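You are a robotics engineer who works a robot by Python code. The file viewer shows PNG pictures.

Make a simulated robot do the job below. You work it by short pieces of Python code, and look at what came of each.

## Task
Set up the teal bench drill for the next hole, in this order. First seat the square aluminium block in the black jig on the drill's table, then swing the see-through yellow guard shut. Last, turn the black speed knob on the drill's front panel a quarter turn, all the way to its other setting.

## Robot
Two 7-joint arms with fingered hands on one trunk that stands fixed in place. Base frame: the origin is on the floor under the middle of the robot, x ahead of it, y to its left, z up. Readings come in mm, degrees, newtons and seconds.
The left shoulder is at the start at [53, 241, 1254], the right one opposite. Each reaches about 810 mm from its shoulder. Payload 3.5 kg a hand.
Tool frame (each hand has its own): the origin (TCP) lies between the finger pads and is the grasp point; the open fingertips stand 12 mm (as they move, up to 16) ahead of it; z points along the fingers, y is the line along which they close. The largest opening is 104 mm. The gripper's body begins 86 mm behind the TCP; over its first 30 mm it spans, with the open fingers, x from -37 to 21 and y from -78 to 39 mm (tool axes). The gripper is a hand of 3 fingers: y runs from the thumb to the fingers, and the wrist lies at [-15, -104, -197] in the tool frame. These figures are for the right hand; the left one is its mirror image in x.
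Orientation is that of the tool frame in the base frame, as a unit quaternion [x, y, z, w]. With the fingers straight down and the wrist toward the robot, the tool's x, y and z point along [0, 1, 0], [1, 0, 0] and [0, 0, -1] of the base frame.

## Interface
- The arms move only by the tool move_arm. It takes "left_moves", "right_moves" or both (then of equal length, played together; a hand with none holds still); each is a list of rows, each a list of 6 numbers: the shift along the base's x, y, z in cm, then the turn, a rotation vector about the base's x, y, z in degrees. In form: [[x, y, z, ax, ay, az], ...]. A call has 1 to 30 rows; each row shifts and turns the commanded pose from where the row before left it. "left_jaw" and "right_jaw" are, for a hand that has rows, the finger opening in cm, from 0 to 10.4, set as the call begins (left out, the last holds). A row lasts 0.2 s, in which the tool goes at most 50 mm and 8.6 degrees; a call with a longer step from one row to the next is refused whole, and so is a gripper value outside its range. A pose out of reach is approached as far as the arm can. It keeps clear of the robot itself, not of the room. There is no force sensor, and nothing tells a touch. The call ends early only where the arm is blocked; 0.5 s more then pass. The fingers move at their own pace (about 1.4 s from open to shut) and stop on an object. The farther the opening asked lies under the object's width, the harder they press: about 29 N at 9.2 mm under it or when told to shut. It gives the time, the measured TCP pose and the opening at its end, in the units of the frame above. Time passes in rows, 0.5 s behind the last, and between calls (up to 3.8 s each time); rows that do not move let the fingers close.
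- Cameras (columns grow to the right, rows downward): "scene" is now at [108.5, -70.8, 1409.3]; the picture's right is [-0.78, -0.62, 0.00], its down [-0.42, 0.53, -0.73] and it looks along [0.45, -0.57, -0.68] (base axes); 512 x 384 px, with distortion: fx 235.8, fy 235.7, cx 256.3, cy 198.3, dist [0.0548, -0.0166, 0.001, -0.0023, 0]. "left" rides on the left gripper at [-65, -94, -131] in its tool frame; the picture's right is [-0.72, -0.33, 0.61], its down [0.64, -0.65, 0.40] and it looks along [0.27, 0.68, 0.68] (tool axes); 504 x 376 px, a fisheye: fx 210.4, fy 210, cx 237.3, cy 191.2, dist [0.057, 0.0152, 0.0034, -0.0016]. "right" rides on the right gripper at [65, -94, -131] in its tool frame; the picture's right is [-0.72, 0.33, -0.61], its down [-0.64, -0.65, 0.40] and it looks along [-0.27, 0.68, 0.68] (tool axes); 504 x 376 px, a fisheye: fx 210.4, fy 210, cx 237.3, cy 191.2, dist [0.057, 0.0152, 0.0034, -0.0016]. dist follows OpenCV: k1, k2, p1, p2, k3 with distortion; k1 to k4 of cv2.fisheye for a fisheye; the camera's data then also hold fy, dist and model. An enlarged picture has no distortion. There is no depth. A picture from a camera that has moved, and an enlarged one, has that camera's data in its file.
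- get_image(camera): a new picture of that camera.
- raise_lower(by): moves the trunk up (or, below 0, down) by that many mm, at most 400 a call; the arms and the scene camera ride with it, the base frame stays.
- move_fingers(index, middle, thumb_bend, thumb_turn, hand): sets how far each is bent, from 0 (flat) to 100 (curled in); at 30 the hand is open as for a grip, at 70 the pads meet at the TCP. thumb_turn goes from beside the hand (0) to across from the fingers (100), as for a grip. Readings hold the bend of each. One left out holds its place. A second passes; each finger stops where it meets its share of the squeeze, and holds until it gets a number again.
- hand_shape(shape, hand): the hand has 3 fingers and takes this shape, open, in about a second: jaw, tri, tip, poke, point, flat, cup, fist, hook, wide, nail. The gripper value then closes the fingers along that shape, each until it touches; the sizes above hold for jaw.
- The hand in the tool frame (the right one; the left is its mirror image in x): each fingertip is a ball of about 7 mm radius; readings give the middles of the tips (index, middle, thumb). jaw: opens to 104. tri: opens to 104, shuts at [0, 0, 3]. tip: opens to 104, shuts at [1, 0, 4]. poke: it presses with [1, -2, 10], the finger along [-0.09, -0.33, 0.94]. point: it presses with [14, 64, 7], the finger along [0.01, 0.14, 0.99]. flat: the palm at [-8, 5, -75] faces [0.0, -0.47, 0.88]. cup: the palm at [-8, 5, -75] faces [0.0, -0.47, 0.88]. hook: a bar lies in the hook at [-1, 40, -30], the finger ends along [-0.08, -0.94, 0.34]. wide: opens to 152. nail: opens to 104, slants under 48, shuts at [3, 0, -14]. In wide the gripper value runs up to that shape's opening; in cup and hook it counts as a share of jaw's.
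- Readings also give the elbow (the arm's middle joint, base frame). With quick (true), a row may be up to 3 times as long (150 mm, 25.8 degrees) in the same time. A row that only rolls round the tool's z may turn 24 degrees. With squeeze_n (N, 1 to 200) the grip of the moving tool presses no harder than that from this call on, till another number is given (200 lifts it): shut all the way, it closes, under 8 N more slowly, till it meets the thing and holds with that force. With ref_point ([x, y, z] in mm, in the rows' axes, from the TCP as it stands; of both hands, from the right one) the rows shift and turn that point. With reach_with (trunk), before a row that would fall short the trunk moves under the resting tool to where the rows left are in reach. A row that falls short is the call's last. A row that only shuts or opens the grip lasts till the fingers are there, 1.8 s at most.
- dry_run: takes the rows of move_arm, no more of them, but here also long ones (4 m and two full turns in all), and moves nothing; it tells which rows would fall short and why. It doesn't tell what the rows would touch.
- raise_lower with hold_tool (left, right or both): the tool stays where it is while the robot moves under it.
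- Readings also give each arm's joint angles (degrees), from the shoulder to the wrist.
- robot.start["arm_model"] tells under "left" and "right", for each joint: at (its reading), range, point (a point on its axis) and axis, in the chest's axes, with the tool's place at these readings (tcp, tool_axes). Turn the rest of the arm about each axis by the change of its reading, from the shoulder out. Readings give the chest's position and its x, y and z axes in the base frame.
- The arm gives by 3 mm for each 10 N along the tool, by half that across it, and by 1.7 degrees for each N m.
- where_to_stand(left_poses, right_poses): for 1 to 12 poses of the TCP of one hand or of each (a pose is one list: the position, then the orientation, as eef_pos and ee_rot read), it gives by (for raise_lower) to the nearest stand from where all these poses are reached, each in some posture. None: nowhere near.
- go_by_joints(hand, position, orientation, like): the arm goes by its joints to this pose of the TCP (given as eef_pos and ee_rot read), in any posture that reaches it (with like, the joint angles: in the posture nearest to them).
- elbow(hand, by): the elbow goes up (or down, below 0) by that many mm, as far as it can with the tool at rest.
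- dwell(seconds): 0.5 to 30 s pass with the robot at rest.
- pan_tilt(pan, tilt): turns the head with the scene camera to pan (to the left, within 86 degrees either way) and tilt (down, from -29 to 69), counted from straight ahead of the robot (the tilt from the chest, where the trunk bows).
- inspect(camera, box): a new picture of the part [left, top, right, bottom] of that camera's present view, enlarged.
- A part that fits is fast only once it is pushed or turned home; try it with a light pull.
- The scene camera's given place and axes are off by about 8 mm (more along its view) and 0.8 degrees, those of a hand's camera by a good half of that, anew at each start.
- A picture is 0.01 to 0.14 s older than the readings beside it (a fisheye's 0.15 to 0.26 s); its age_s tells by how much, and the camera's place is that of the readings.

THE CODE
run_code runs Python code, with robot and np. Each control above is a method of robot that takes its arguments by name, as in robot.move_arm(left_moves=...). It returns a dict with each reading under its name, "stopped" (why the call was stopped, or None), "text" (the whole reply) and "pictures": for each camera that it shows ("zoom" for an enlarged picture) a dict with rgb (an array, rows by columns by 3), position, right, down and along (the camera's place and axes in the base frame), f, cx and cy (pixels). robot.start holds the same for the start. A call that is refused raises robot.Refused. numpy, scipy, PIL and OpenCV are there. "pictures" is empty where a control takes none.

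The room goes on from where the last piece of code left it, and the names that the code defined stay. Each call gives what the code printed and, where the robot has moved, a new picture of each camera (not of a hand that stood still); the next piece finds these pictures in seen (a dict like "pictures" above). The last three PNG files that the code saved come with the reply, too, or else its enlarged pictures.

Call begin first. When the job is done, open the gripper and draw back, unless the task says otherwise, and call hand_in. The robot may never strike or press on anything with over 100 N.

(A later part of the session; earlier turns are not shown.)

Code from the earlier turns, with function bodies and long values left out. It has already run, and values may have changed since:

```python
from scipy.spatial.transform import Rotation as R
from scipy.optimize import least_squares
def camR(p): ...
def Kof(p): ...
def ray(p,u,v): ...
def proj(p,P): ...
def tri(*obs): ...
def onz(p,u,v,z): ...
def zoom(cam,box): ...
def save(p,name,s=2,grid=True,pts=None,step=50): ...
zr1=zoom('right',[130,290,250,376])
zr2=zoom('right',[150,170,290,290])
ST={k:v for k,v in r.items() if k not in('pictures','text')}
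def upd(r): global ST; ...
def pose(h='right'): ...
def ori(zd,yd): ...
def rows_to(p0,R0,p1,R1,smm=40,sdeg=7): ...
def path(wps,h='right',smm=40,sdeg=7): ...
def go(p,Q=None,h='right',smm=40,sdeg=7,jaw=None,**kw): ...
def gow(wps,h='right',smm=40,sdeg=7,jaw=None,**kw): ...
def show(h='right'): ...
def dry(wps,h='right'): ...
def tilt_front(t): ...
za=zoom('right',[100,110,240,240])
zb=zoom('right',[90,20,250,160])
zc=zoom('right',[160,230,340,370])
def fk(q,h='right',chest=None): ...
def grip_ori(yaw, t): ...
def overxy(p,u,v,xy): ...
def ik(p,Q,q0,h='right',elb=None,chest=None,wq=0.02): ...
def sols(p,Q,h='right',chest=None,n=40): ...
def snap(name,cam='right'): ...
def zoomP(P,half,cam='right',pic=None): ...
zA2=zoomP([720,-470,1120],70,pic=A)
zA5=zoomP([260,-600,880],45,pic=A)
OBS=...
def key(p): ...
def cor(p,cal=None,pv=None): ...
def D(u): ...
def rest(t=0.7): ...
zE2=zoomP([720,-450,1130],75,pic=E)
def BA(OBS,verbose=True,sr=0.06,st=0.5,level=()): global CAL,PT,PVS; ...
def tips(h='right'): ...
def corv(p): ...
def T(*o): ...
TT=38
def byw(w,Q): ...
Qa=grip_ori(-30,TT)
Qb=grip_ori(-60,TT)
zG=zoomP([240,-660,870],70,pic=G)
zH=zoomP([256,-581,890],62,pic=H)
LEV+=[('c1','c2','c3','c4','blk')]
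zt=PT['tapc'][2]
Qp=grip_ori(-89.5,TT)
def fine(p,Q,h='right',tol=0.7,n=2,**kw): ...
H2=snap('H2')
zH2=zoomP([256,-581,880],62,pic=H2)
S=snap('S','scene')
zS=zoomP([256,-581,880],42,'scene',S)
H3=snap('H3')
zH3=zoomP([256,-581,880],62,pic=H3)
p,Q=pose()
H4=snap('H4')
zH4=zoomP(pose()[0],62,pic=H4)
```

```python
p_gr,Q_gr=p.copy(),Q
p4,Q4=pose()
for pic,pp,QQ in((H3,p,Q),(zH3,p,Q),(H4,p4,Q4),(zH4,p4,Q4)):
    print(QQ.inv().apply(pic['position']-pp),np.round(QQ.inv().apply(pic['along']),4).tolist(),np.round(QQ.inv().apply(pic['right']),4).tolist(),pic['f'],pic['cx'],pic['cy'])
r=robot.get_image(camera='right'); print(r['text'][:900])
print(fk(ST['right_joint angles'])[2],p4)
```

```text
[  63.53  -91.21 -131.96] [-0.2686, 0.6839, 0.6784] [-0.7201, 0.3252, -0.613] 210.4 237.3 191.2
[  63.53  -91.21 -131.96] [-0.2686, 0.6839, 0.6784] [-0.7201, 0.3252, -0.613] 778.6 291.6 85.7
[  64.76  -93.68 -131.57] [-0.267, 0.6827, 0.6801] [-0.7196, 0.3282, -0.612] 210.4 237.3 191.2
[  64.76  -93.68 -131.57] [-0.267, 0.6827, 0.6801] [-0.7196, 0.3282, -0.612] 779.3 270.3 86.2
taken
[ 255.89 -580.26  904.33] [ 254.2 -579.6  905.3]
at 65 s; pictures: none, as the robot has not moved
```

```python
Q0=grip_ori(0,TT)
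wps=[([258,-572,990],Qp),([376,-509,1030],Qb),([530,-420,1032],Qa),([597,-490,1030],Q0)]
dry(wps)
r=gow(wps[:2],smm=25,sdeg=5)
if not r['stopped']: r=gow(wps[2:],smm=25,sdeg=5)
rest(0.7);show()
upd(robot.pan_tilt(pan=-45,tilt=30)); rest(0.5)
```

```text
every row is in reach
right fingertips at the last pose, as now bent (base frame): [[601.0, -516.0, 1028.0], [546.0, -488.0, 1060.0], [600.0, -459.0, 1029.0]]
right [ 378.8 -507.5 1033.9] y [-0.86 -0.51  0.  ] z [ 0.4  -0.68 -0.62] w 39.2 J [17.9, -1.0, 14.6, 108.6, -68.4, -102.5, 124.5] elb [146.6, -240.2, 1020.2]
right [ 594.8 -489.6 1025. ] y [-0.   -1.   -0.01] z [ 0.79  0.   -0.61] w 39.0 J [23.4, 25.6, 1.1, 91.1, -15.3, -65.6, 109.3] elb [162.7, -372.1, 1057.9]
right [ 595. -491. 1026.] y [-0.   -1.   -0.01] z [ 0.79  0.   -0.61] w 39.0 J [23.5, 25.6, 1.1, 91.0, -15.4, -65.6, 109.4] elb [160.7, -369.3, 1058.5]
at 73 s; pictures: scene, right
```

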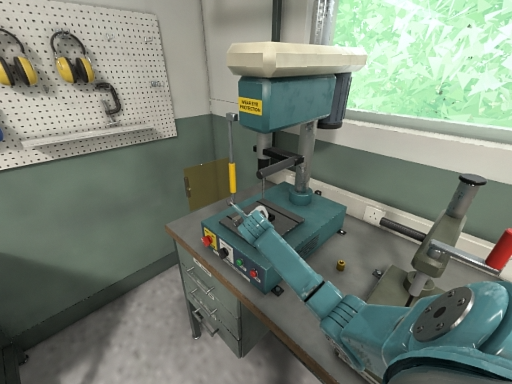

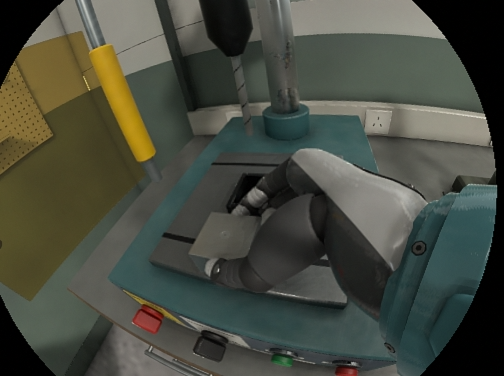

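```python
BLK={k:Q_gr.inv().apply(PT[k]-p_gr) for k in('blk','c1','c2','c3','c4','c1b')}
JIG=dict(FL=[633.6,-556,992.2],FR=[566.6,-556,992.2],BR=[566.6,-622.5,992.2],BL=[633.6,-622.5,992.2])
def blkpts():
    p,Q=pose(); return [p+Q.apply(v) for v in BLK.values()]
TP=[PT[k] for k in('sFL','sFR','sBL','sBR','tFL','tFR','tBL','tBR','bit','pin')]
I=snap('I'); zI=zoom('right',[140,130,310,300]); save(cor(zI),'a.png',pts=blkpts()+TP+list(JIG.values()))
print(fk(ST['right_joint angles'])[2],pose()[0],I['position']-pose()[1].apply([65,-94,-131]))
```

```text
[ 594.82 -492.01 1026.11] [ 594.9 -490.9 1026. ] [ 595.01 -489.31 1025.86]
at 73 s; pictures: a.png
```

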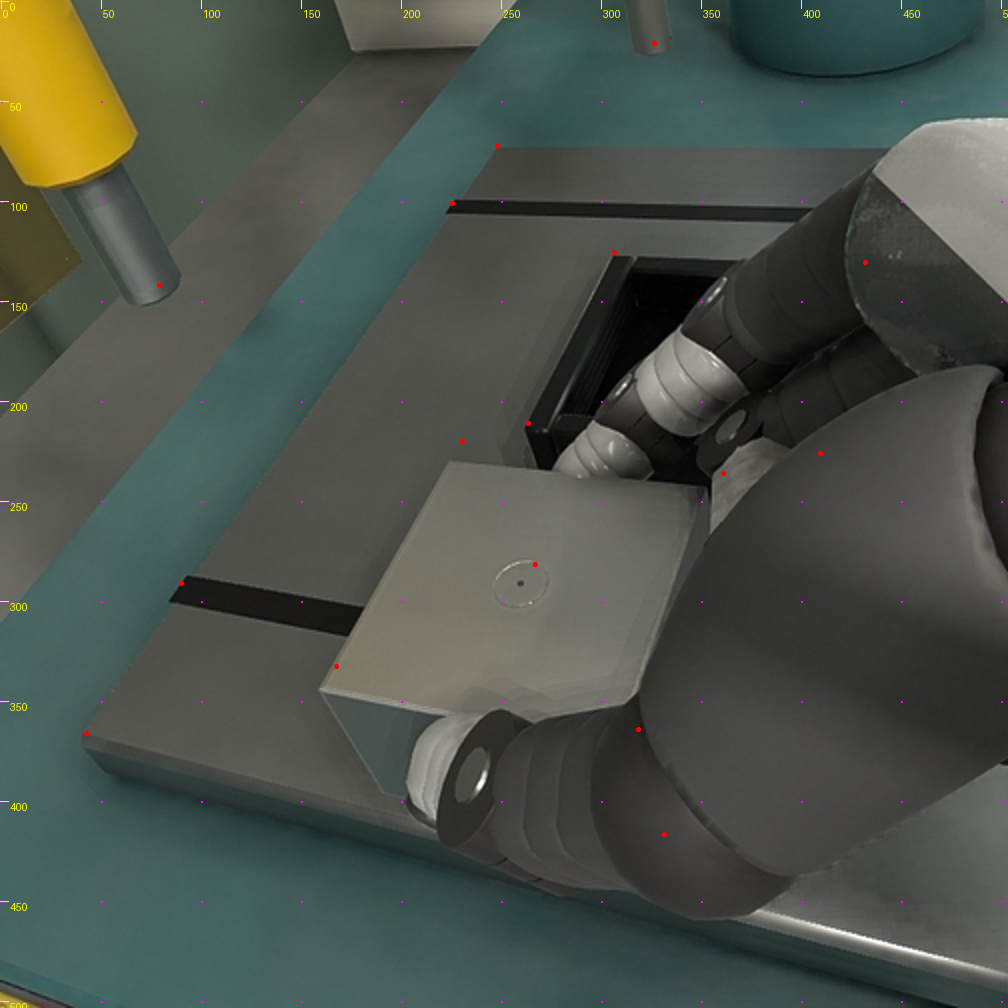

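```python
def nrm(p,u,v): return np.array([(D(u)-p['cx'])/p['f'],(D(v)-p['cy'])/p['f']])
for a,b in (((384,318),(448,462)),((198,647),(319,690)),((753,363),(705,487)),((488,497),(520.5,583))):
    print(np.round(nrm(zH3,*a),4).tolist(),np.round(nrm(zI,*b),4).tolist())
def campnp(p,obs,sr=0.15,st=1.2):
    def f(x):
        q=cor(p,pv=x); return np.concatenate([np.concatenate([(proj(q,P)-[D(u),D(v)])/0.6 for P,u,v in obs]),x[:3]/sr,x[3:]/st])
    s=least_squares(f,np.zeros(6)); print('pv',s.x,'res',np.round(s.fun[:-6]*0.6,1)); return cor(p,pv=s.x)
def blkfit(q,obs,c0,W=48.,Hh=30.,sz=None):
    # obs: (sx,sy,top?,u,v)
    def f(x):
        Rb=R.from_rotvec(np.radians(x[3:]))
        e=[(proj(q,x[:3]+Rb.apply([sx*W/2,sy*W/2,0 if top else -Hh]))-[D(u),D(v)])/0.6 for sx,sy,top,u,v in obs]
        return np.concatenate(e+[x[3:]/3]+([[(x[2]-c0[2])/sz]] if sz else []))
    s=least_squares(f,np.r_[c0,0,0,0]); print('block',s.x,'res',np.round(s.fun[:2*len(obs)]*0.6,1)); return s.x
qI=campnp(zI,[(PT['sFL'],178,588.5),(PT['sBL'],450,206.5),(PT['tFL'],83,737),(PT['tBL'],498,148),(PT['bit'],651,48),(PT['pin'],152,288)])
xb=blkfit(qI,[(1,-1,1,448,462),(1,1,1,319,690),(-1,-1,1,705,487),(0,0,1,520.5,583),(1,1,0,385,793)],[597,-490,1030])
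xb0=blkfit(cor(zH3),[(-1,-1,1,384,318),(1,-1,1,198,647),(-1,1,1,753,363),(0,0,1,488,497),(1,-1,0,288,790)],[255,-582,880])
print('jig BL,FL top',onz(qI,D(612),D(256),992.2),onz(qI,D(526),D(428),992.2),'inner',onz(qI,D(634),D(274),991),onz(qI,D(560),D(414),992.2))
```

```text
[-0.1282, 0.0938] [-0.1243, 0.101]
[-0.2477, 0.3051] [-0.242, 0.3089]
[0.1087, 0.1227] [0.1101, 0.1238]
[-0.0615, 0.2088] [-0.0582, 0.2113]
pv [-0.01  0.13  0.05  1.19 -0.93  0.75] res [-0.1 -0.9  0.3 -0.3 -0.6  0.5 -1.1  0.4 -0.1 -0.6  1.2  0.8]
block [ 599.39 -489.76 1027.53    0.67    1.72    0.32] res [ 0.3 -0.1  0.2 -0.  -0.1 -0.3 -0.   0.4 -0.3  0. ]
block [ 254.48 -582.94  878.98    0.08    0.54    0.5 ] res [ 0.3  0.   0.2 -0.1 -0.1 -0.5 -0.   0.5 -0.3  0. ]
jig BL,FL top [ 633.66 -622.29  992.2 ] [ 633.15 -555.71  992.2 ] inner [ 625.72 -616.39  991.  ] [ 626.67 -561.23  992.2 ]
at 73 s; pictures: none, as the robot has not moved
```

```python
def rel(d,rv=(0,0,0),n=None,h='right',smm=12,**kw):
    d=np.array(d,float);rv=np.array(rv,float)
    if n is None: n=int(max(1,np.ceil(np.linalg.norm(d)/smm),np.ceil(np.linalg.norm(rv)/4)))
    return upd(robot.move_arm(**{h+'_moves':[[*map(float,d/10/n),*map(float,rv/n)]]*n},**kw))
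rel([0.5,0,5],rv=[-0.5,-1.2,0]); rel([0,-50,0]); rest(0.6); show()
S=snap('S','scene'); zS=zoomP([500,-480,1150],75,'scene',S); save(zS,'a.png')
```

```text
right [ 594.1 -542.3 1031.4] y [-0.   -1.    0.01] z [ 0.8  -0.01 -0.6 ] w 38.7 J [23.9, 30.4, 4.1, 85.9, -10.3, -59.4, 107.7] elb [159.4, -395.0, 1074.4]
at 76 s; pictures: scene, right, a.png
```

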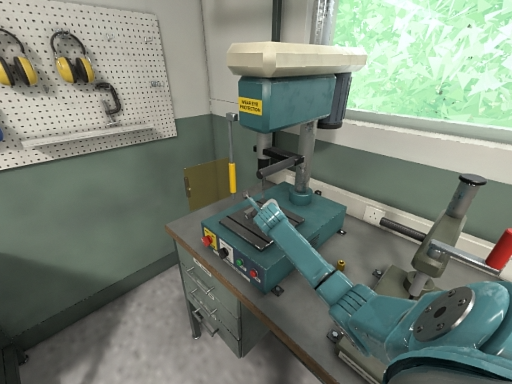

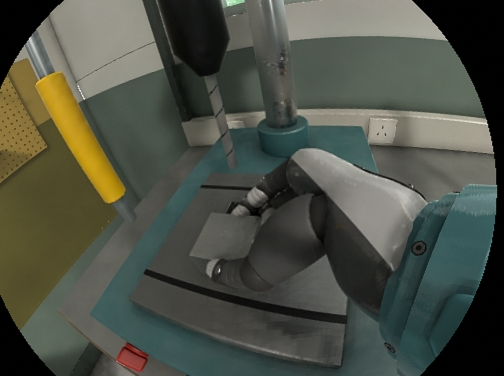

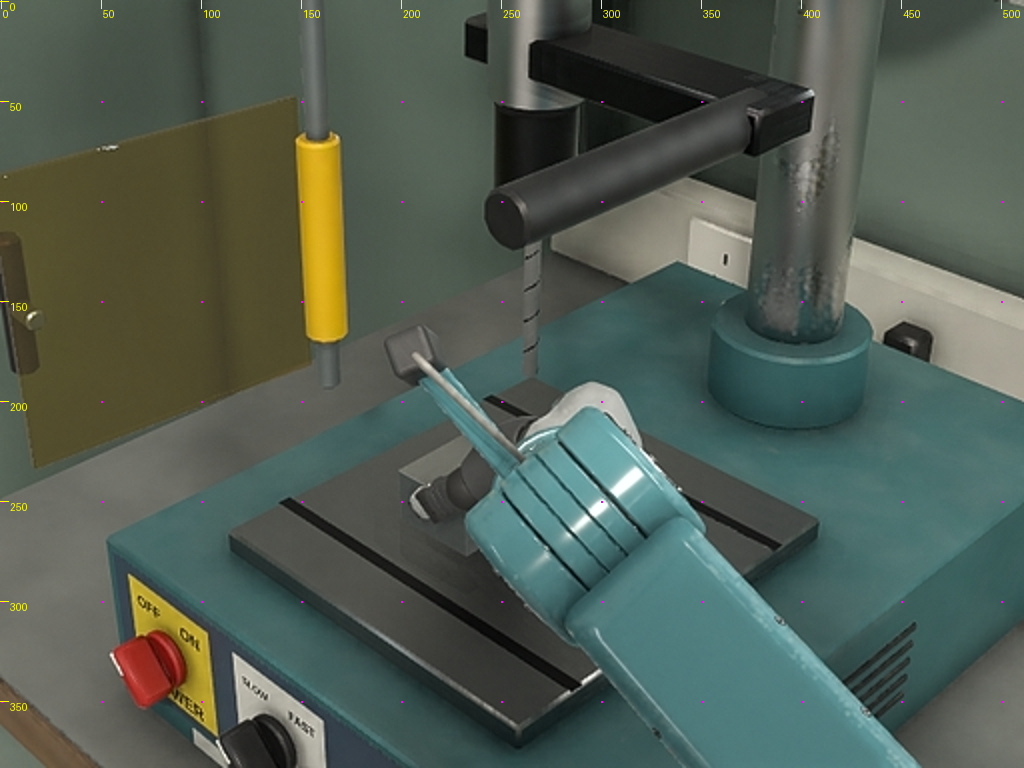

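```python
rel([0,-48,0]); rest(0.6); show()
J=snap('J'); zJ=zoom('right',[110,130,290,330]); save(cor(zJ),'a.png',pts=TP+list(JIG.values()))
zJ2=zoom('right',[175,195,275,295]); save(cor(zJ2),'b.png',pts=list(JIG.values()))
S=snap('S','scene'); zS=zoomP([600,-589,1010],42,'scene',S); save(zS,'c.png')
```

```text
right [ 596.1 -590.9 1030.9] y [-0.   -1.    0.01] z [ 0.8  -0.01 -0.6 ] w 38.7 J [26.0, 34.1, 6.2, 78.0, -5.3, -53.2, 104.1] elb [161.9, -412.7, 1084.7]
at 78 s; pictures: scene, right, a.png, b.png, c.png
```

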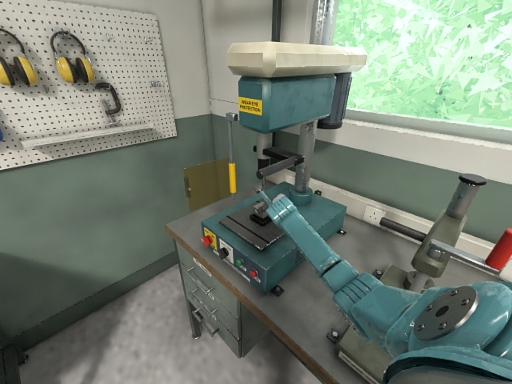

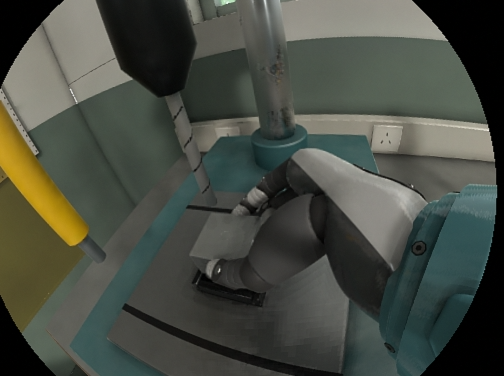

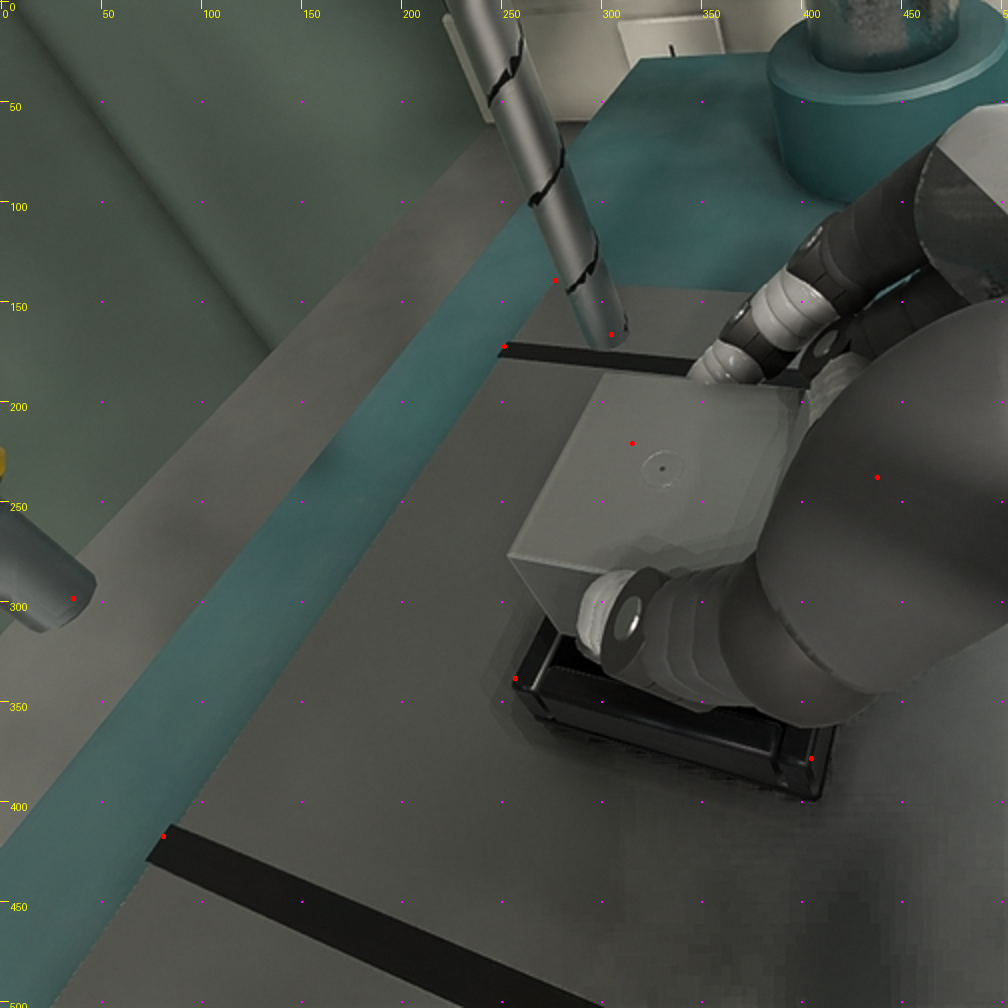

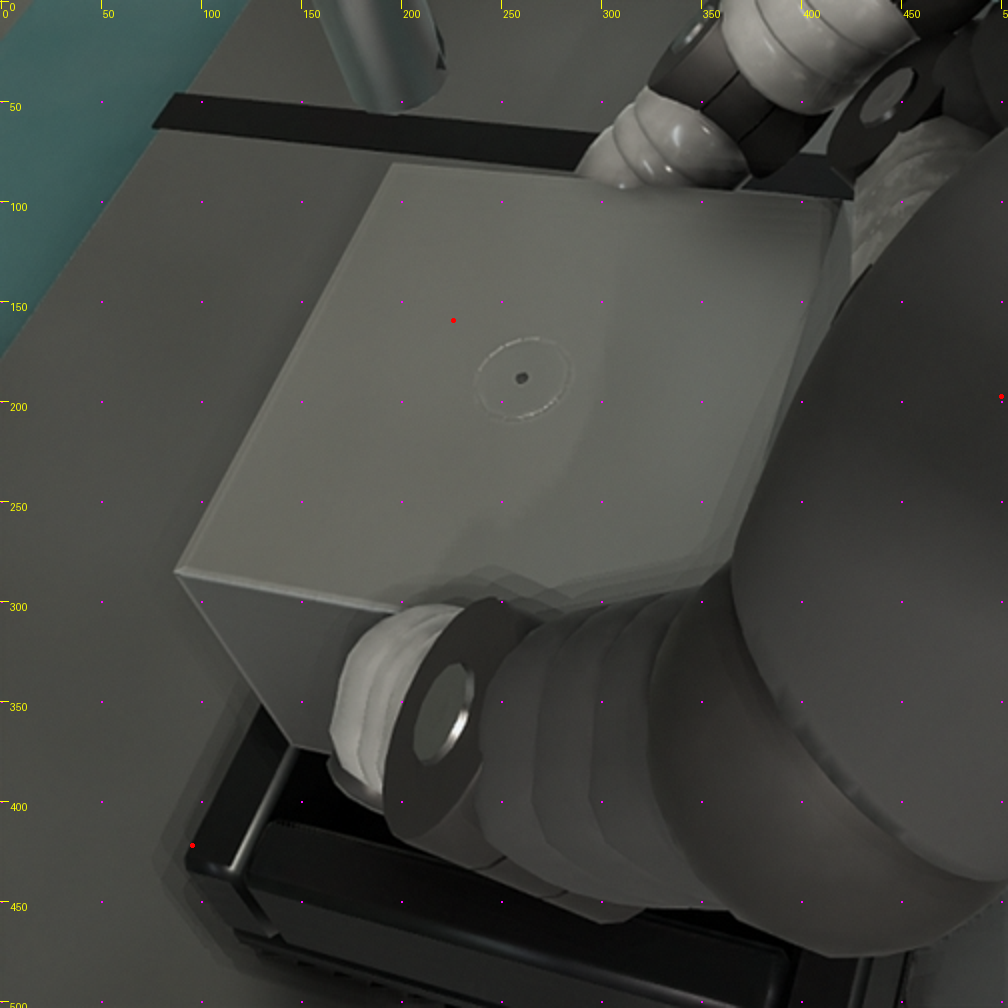

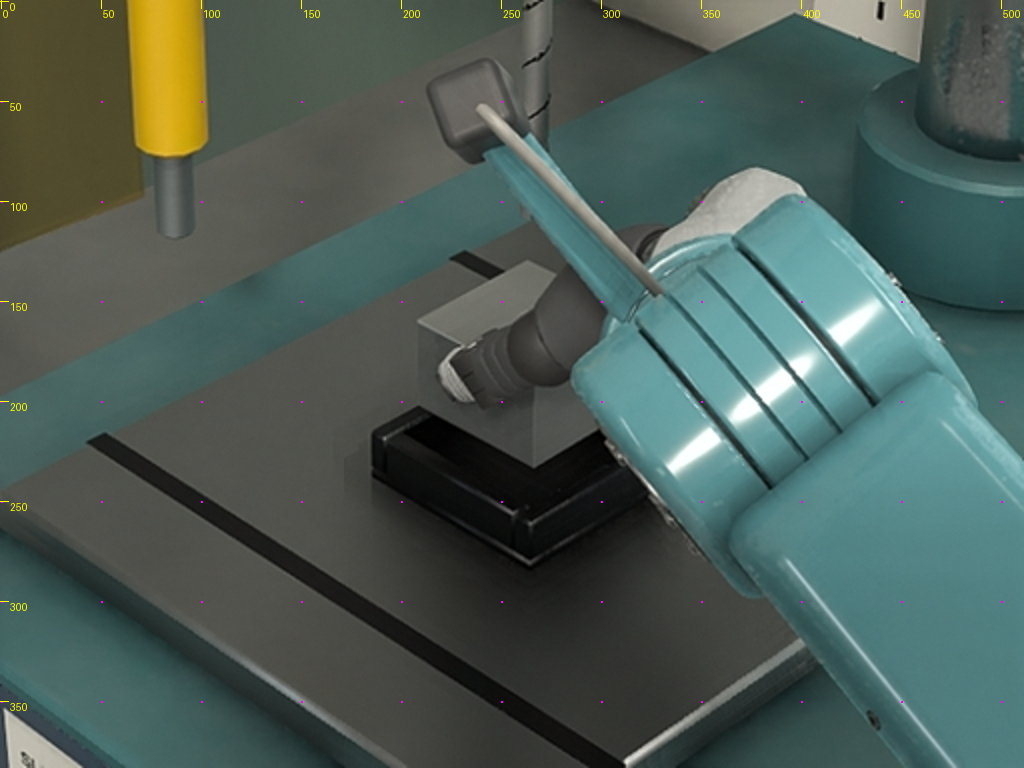

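```python
qJ=campnp(zJ,[(PT['sFL'],158,842),(PT['sBL'],502,349.5),(PT['tBL'],552,285),(PT['bit'],606,336),(PT['pin'],62,604),(JIG['FL'],512,684),(JIG['FR'],812,763)])
def reuse(q,p):
    o=dict(p)
    for k in('position','right','down','along'): o[k]=q[k]
    return o
qJ2=reuse(qJ,zJ2)
xb=blkfit(qJ2,[(1,-1,1,391,163),(1,1,1,175,571),(-1,-1,1,843,199),(0,0,1,521.5,378),(1,1,0,294,745)],[600,-589,1032])
print('inner FL',onz(qJ2,D(272),D(820),992.2),'outer FL',onz(qJ2,D(186),D(860),992.2),'FR bottom',onz(qJ,D(820),D(799),975))
```

```text
pv [-0.18 -0.   -0.15  0.61  0.25  1.29] res [-0.6  0.9 -0.1 -0.3  0.1 -1.4  0.2 -0.2  1.2  0.1 -0.  -0.4 -1.   0.5]
block [ 599.7  -588.97 1031.78   -1.19    1.02    0.62] res [ 0.6 -0.1 -0.2  0.4 -0.5 -0.1  0.5 -0.3 -0.3 -0. ]
inner FL [ 626.51 -561.43  992.2 ] outer FL [ 633.33 -555.8   992.2 ] FR bottom [ 567.   -556.07  975.  ]
at 78 s; pictures: none, as the robot has not moved
```

```python
rel([0.4,0,-4],rv=[0.8,-0.8,-0.5],n=2); rel([0,0,-11],n=5); rest(0.6); show()
zK=zoom('right',[175,195,275,295]); save(cor(zK),'a.png',pts=list(JIG.values()))
S=snap('S','scene'); zS=zoomP([600,-589,1010],42,'scene',S); save(zS,'b.png')
```

```text
right [ 595.8 -588.6 1016.3] y [-0.01 -1.   -0.01] z [ 0.81 -0.01 -0.59] w 38.8 J [25.5, 32.8, 6.7, 76.3, -6.7, -51.0, 105.6] elb [165.2, -405.6, 1081.0]
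at 80 s; pictures: scene, right, a.png, b.png
```

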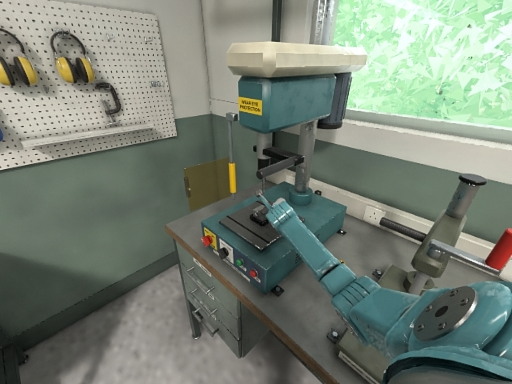

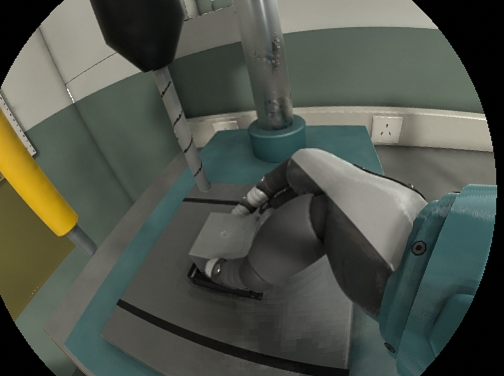

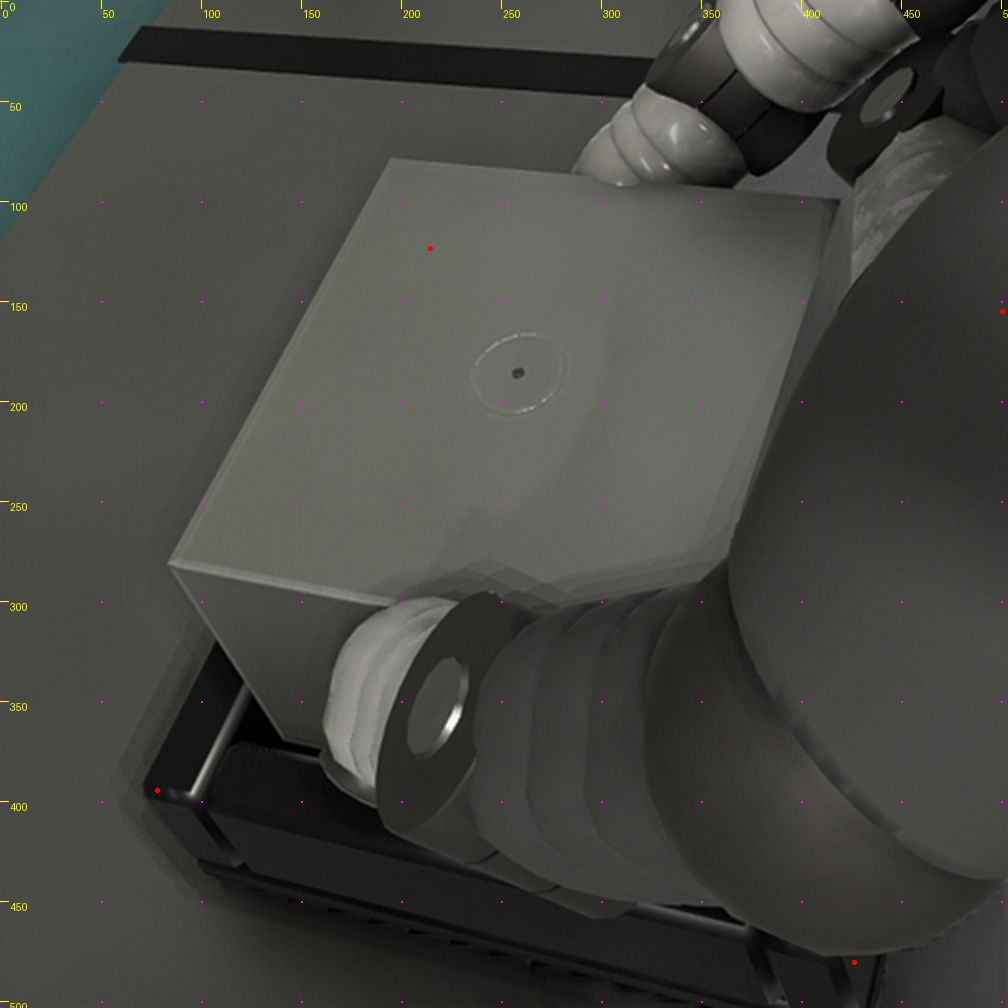

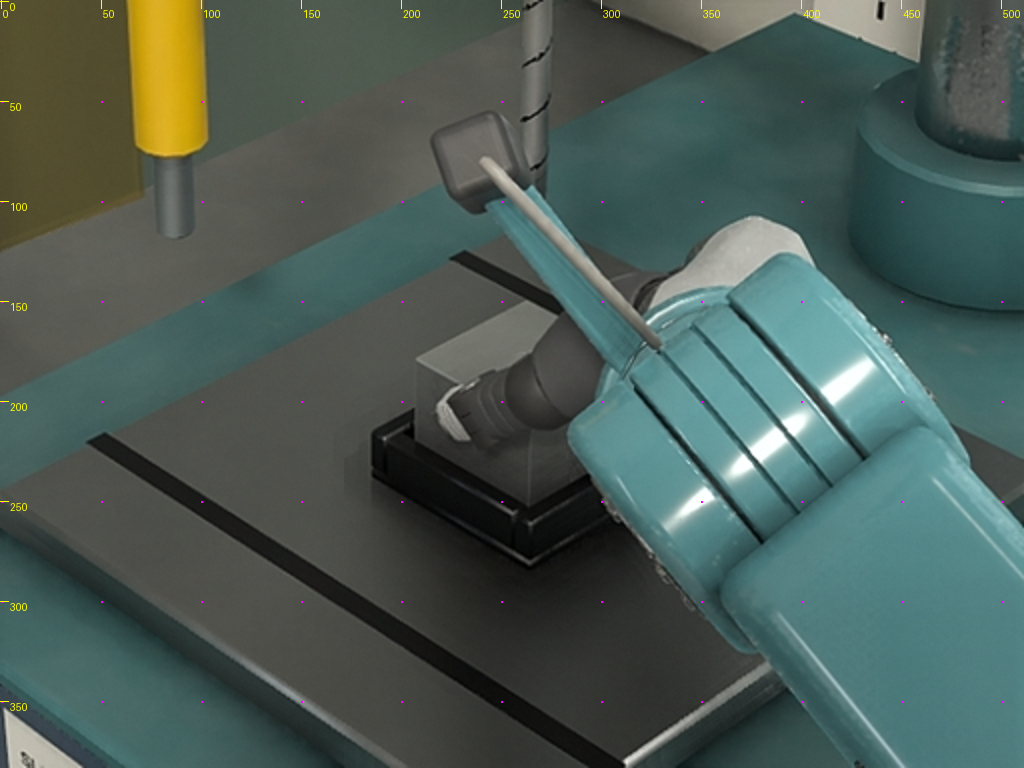

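```python
zK1=zoom('right',[100,150,280,350]); save(cor(zK1),'a.png',pts=TP+list(JIG.values()))
qK=campnp(zK,[(PT['sBL'],130,44),([633.4,-555.8,992.2],143,793),([626.5,-561.4,992.2],232,742)])
xb=blkfit(qK,[(1,-1,1,391,158),(1,1,1,168,563),(-1,-1,1,840,200),(0,0,1,518,373),(1,1,0,285,738)],[600,-589,1017])
```

```text
pv [-0.06 -0.04 -0.07  1.37  0.6  -0.22] res [-0.2 -0.2 -0.1 -2.2  0.3  2.3]
block [ 600.   -588.76 1018.24    0.01    0.05   -0.33] res [ 0.1 -0.   0.1 -0.1 -0.1 -0.2  0.   0.3 -0.1  0. ]
at 80 s; pictures: a.png
```

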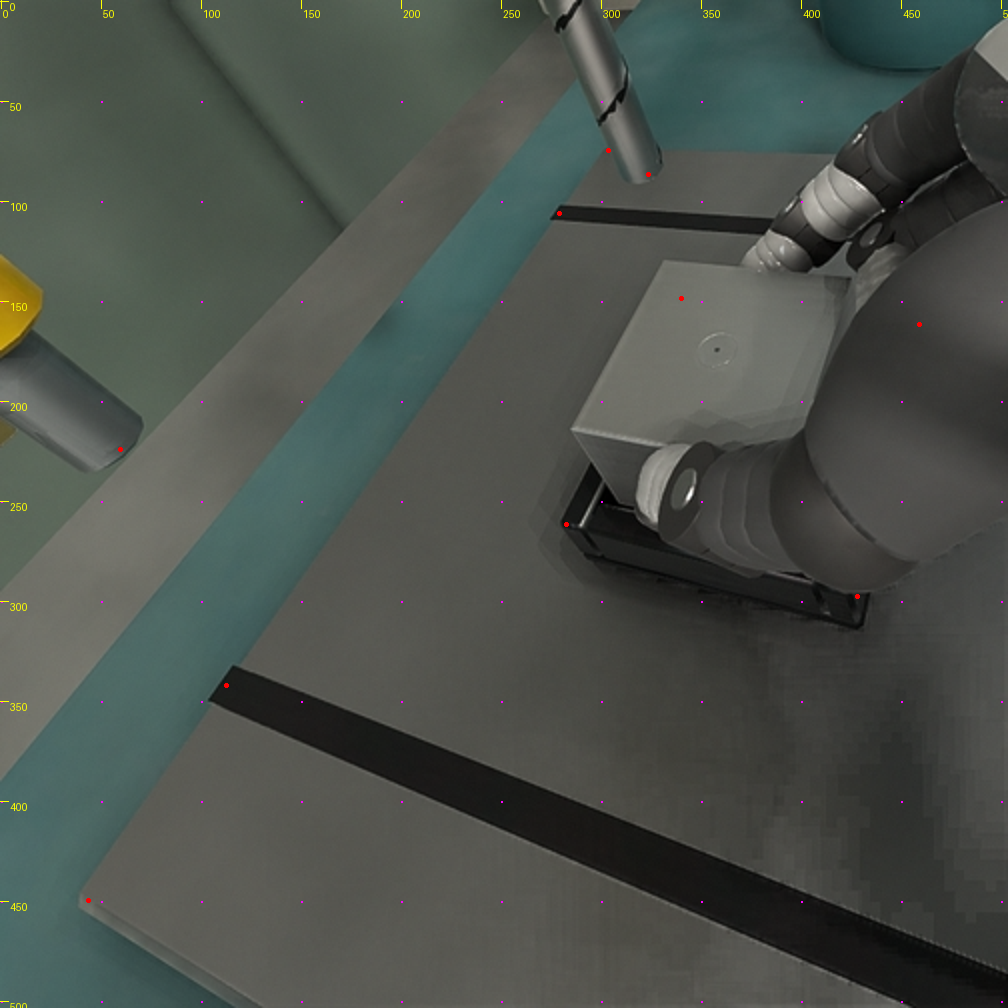

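```python
rel([0,0,-10.5],n=6); rest(0.6); show(); print(ST['right_fingertips'])
zL=zoom('right',[175,195,275,295]); save(cor(zL),'a.png',pts=list(JIG.values()))
S=snap('S','scene'); zS=zoomP([600,-589,1010],42,'scene',S); save(zS,'b.png')
```

```text
right [ 596.1 -589.6 1007.3] y [-0.01 -1.   -0.01] z [ 0.81 -0.01 -0.59] w 38.8 J [25.2, 33.0, 5.7, 74.8, -7.3, -49.4, 107.3] elb [162.0, -406.3, 1081.2]
[[-1.0, 26.4, 3.7], [-8.0, -2.0, -59.0], [-0.9, -29.1, 2.9]]
at 82 s; pictures: scene, right, a.png, b.png
```

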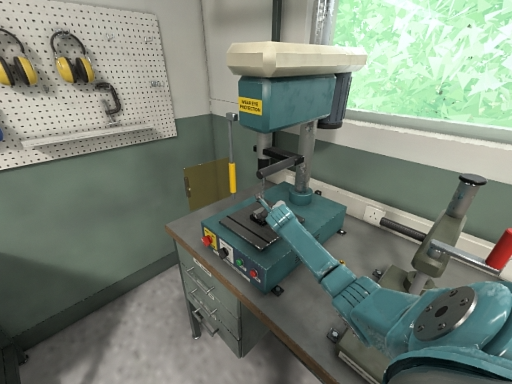

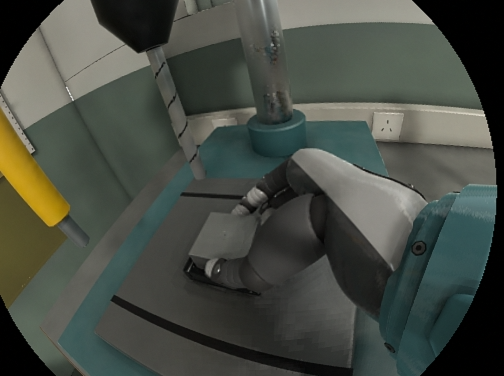

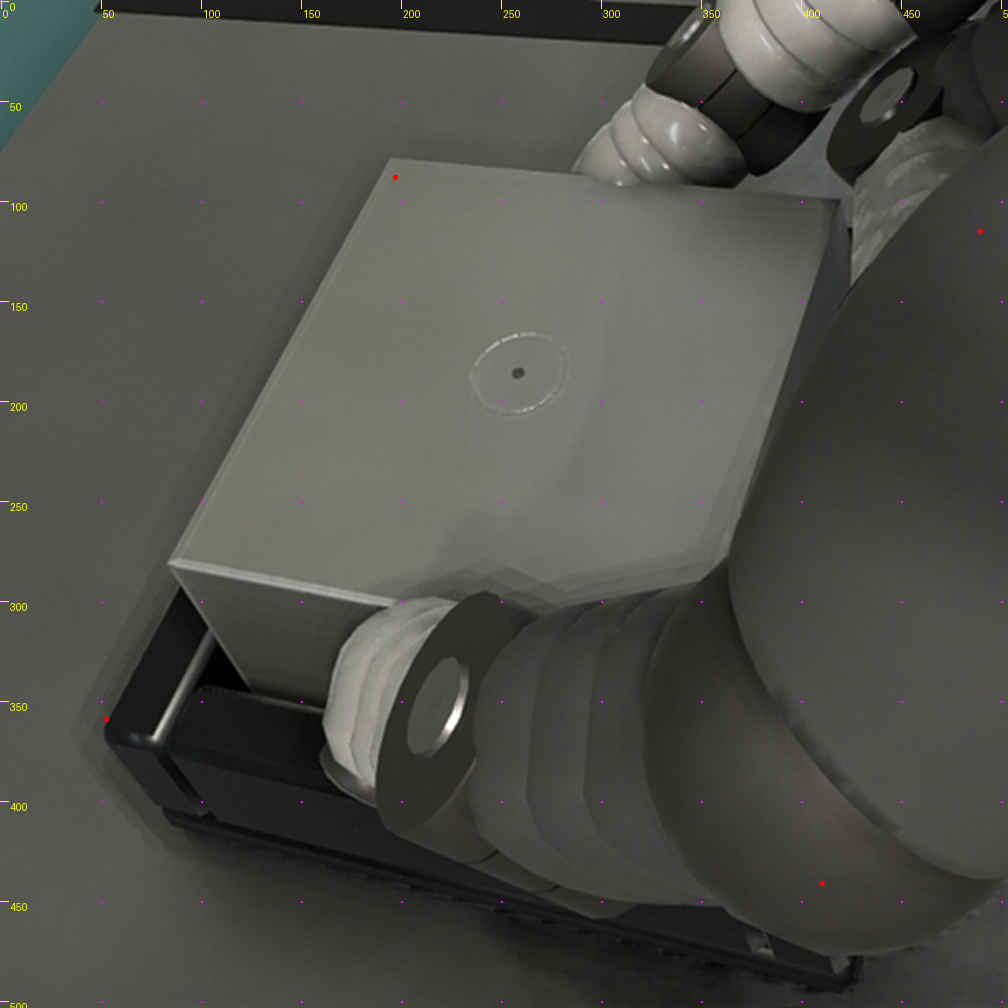

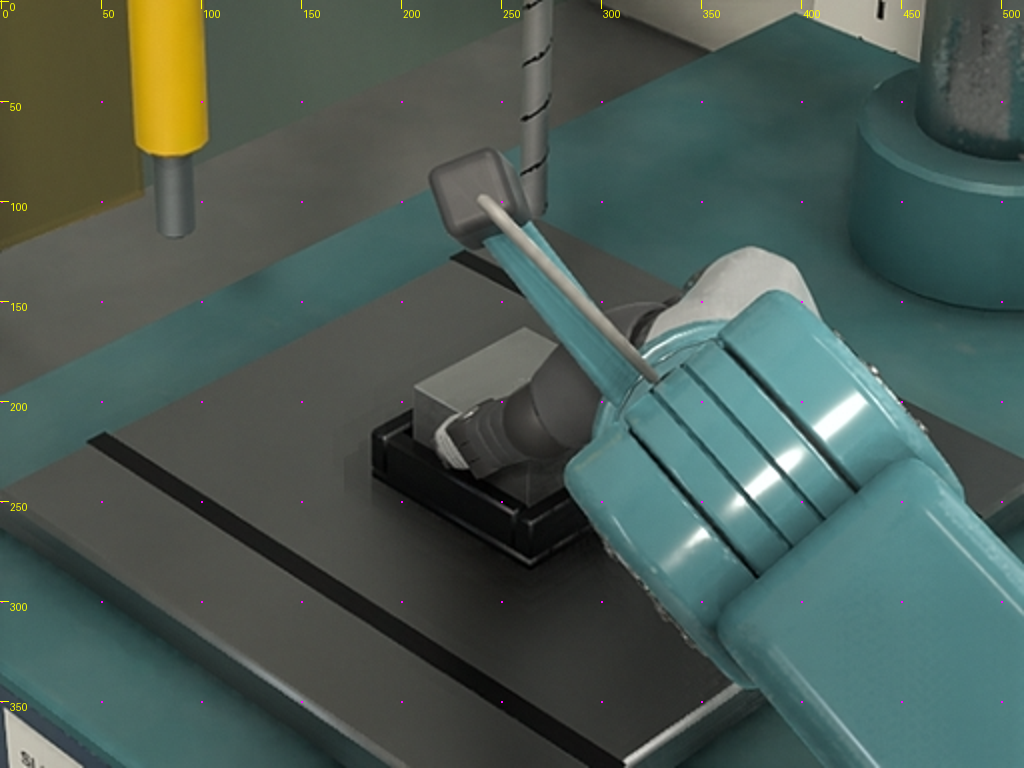

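```python
zS_prev=zS
rel([0,0,-3],n=3); rest(0.6); show(); print(ST['right_fingertips'])
zM=zoom('right',[175,195,275,295]); save(cor(zM),'a.png',pts=list(JIG.values()))
S=snap('S','scene'); zS=zoomP([600,-589,1010],42,'scene',S); save(zS,'b.png')
```

```text
right [ 596.3 -589.1 1005.5] y [-0.01 -1.   -0.01] z [ 0.81 -0.   -0.58] w 38.9 J [24.9, 32.8, 5.9, 74.7, -7.8, -48.7, 107.8] elb [159.1, -404.9, 1078.3]
[[0.0, 26.7, 4.3], [-8.0, -2.0, -59.0], [0.4, -29.0, 3.0]]
at 84 s; pictures: scene, a.png, b.png
```

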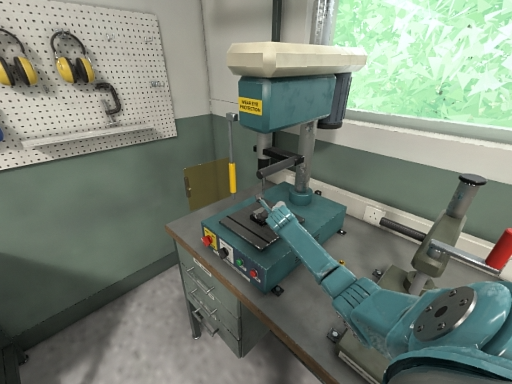

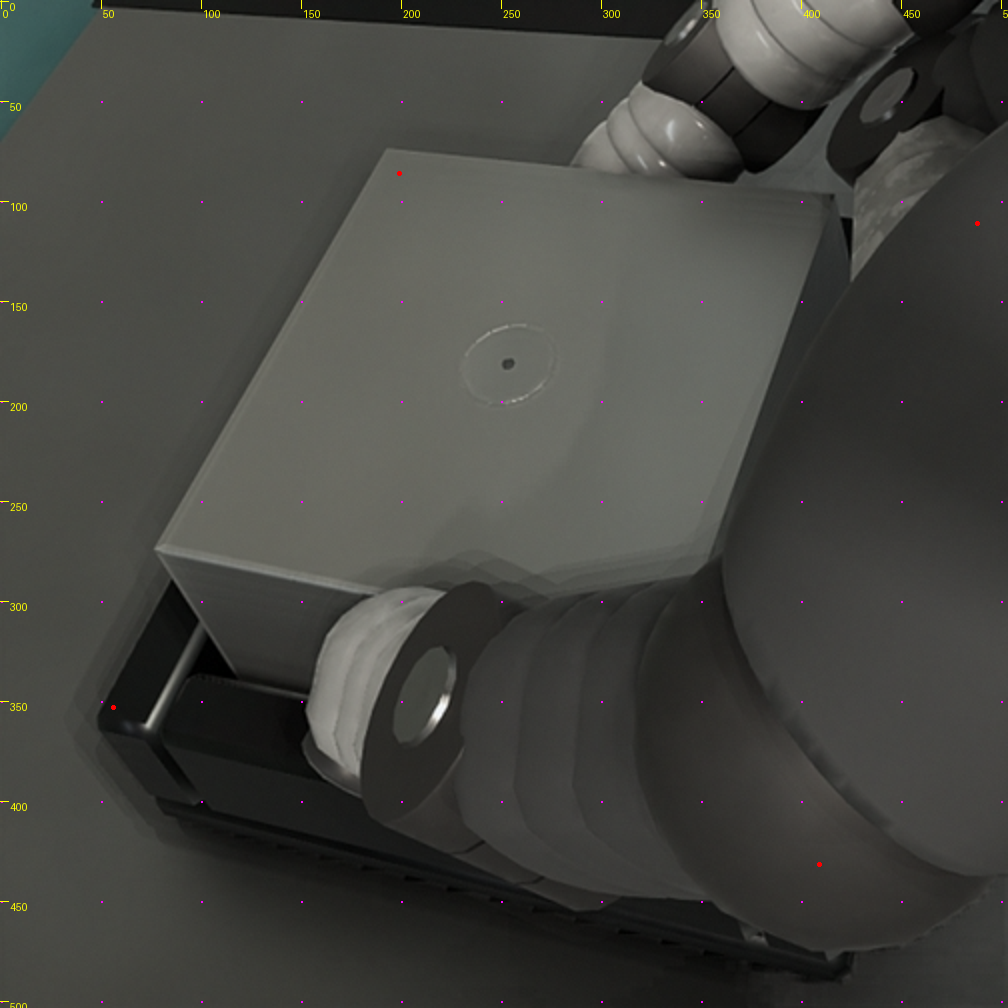

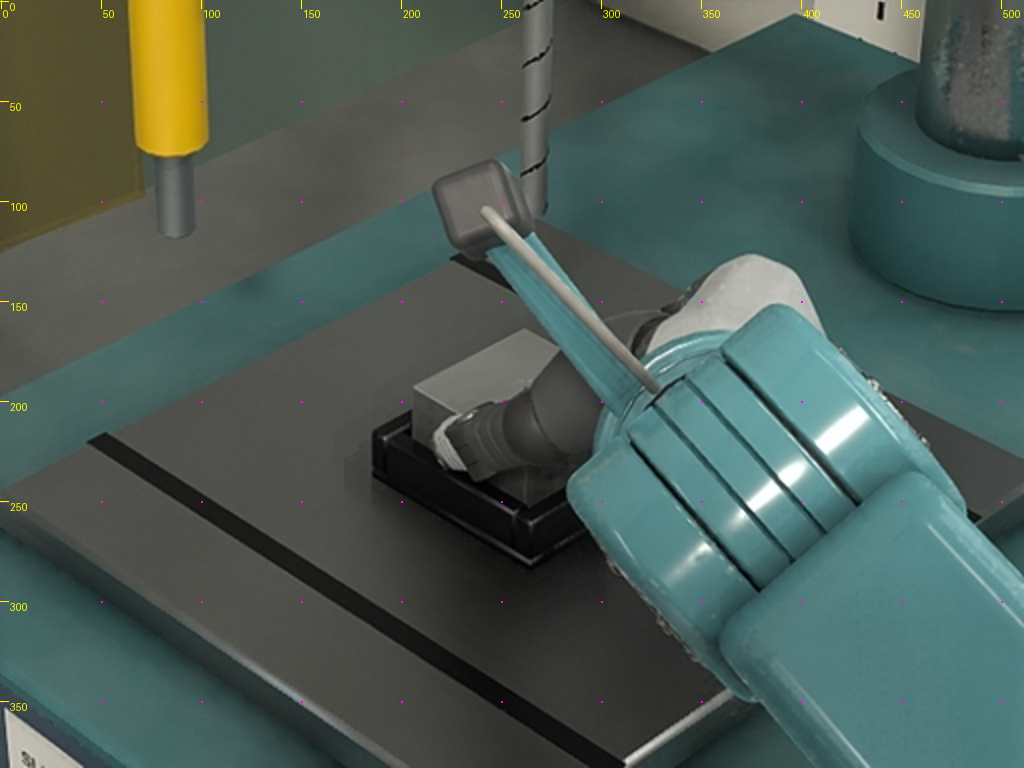

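```python
rel([0,0,1.5],n=1)
r=upd(robot.move_arm(right_moves=[[0]*6],right_jaw=7.0)); rest(0.5); show()
rel([-15,0,22],n=4); rel([-45,0,8],n=4); rest(0.7); show()
N=snap('N'); zN=zoomP([600,-589,1000],50,pic=N); save(cor(zN),'a.png',pts=list(JIG.values()))
```

```text
right [ 596.7 -588.7 1005.8] y [-0.01 -1.   -0.01] z [ 0.81 -0.   -0.58] w 72.0 J [25.2, 32.7, 5.9, 74.4, -7.6, -48.7, 107.6] elb [159.5, -406.2, 1081.7]
right [ 536.7 -588.9 1034. ] y [-0.01 -1.   -0.01] z [ 0.81 -0.   -0.58] w 72.0 J [11.6, 36.6, 13.0, 93.3, -1.4, -57.2, 106.7] elb [101.6, -426.0, 1070.1]
at 89 s; pictures: scene, right, a.png
```

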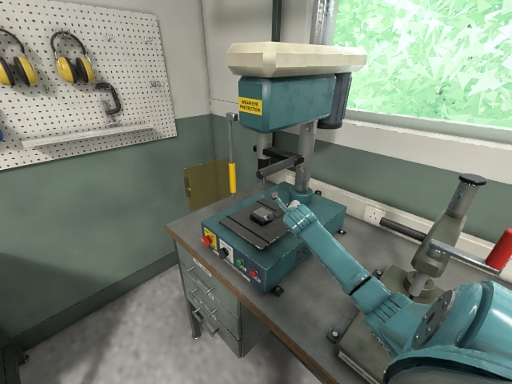

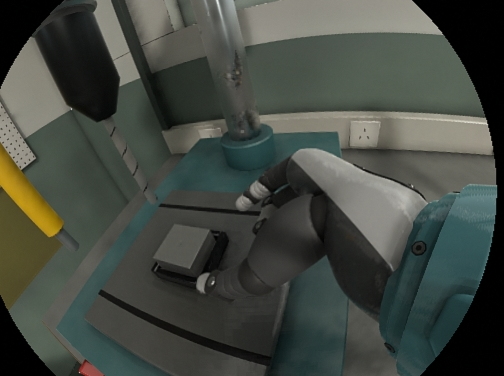

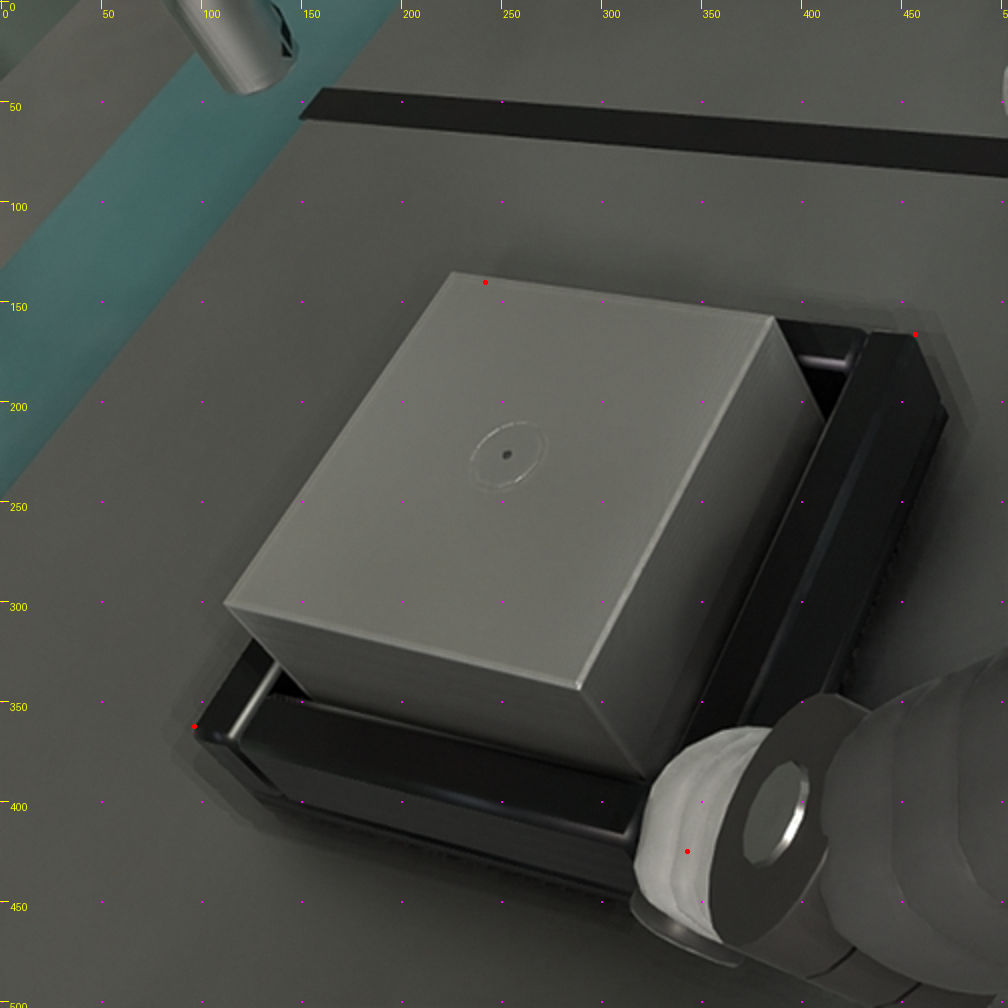

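```python
qN=campnp(zN,[(PT['sBL'],310,103.5),([633.4,-555.8,992.2],193,731),(JIG['BR'],915,335),(PT['bit'],260,74)])
xb=blkfit(qN,[(1,-1,1,452,272),(1,1,1,224,603),(-1,-1,1,775,317),(-1,1,1,580,687),(0,0,1,507,455)],[600,-589,1008])
print('handle top',T((zE2,368,462),(zA2,213,559),(zb,299,480)))
print('handle bot',T((zE2,434,830),(zA2,398,850),(zb,279,610)))
print('knob',T((zr2,297,352),(za,134,506)), 'knob base',T((zr2,337,371),(za,192,500)))
r=gow([([545,-420,1040],None),([620,-250,1080],grip_ori(0,38))],smm=30); rest(0.6)
```

```text
pv [-0.   -0.21  0.05 -0.93 -0.42 -0.33] res [ 0.  -0.   0.8 -0.2 -0.   0.8 -0.7 -0.5]
block [ 600.58 -587.73 1008.44    0.09   -0.21   -0.78] res [-0.   0.2 -0.2 -0.2 -0.3 -0.2 -0.   0.2  0.6 -0.1]
handle top (array([ 735.31, -380.21, 1168.62]), array([0.17, 0.13, 0.07]))
handle bot (array([ 735.9 , -380.65, 1100.47]), array([0.31, 0.44, 0.27]))
knob (array([ 634.97, -408.41,  876.78]), array([0.24, 0.24])) knob base (array([ 621.99, -424.  ,  905.51]), array([0.16, 0.16]))
right [ 620.4 -252.  1081.9] y [ 0. -1.  0.] z [ 0.79  0.   -0.62] w 72.0 J [38.7, 8.6, -27.7, 93.6, -32.3, -94.2, 122.2] elb [234.9, -268.5, 1073.3]
at 93 s; pictures: scene, right
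```

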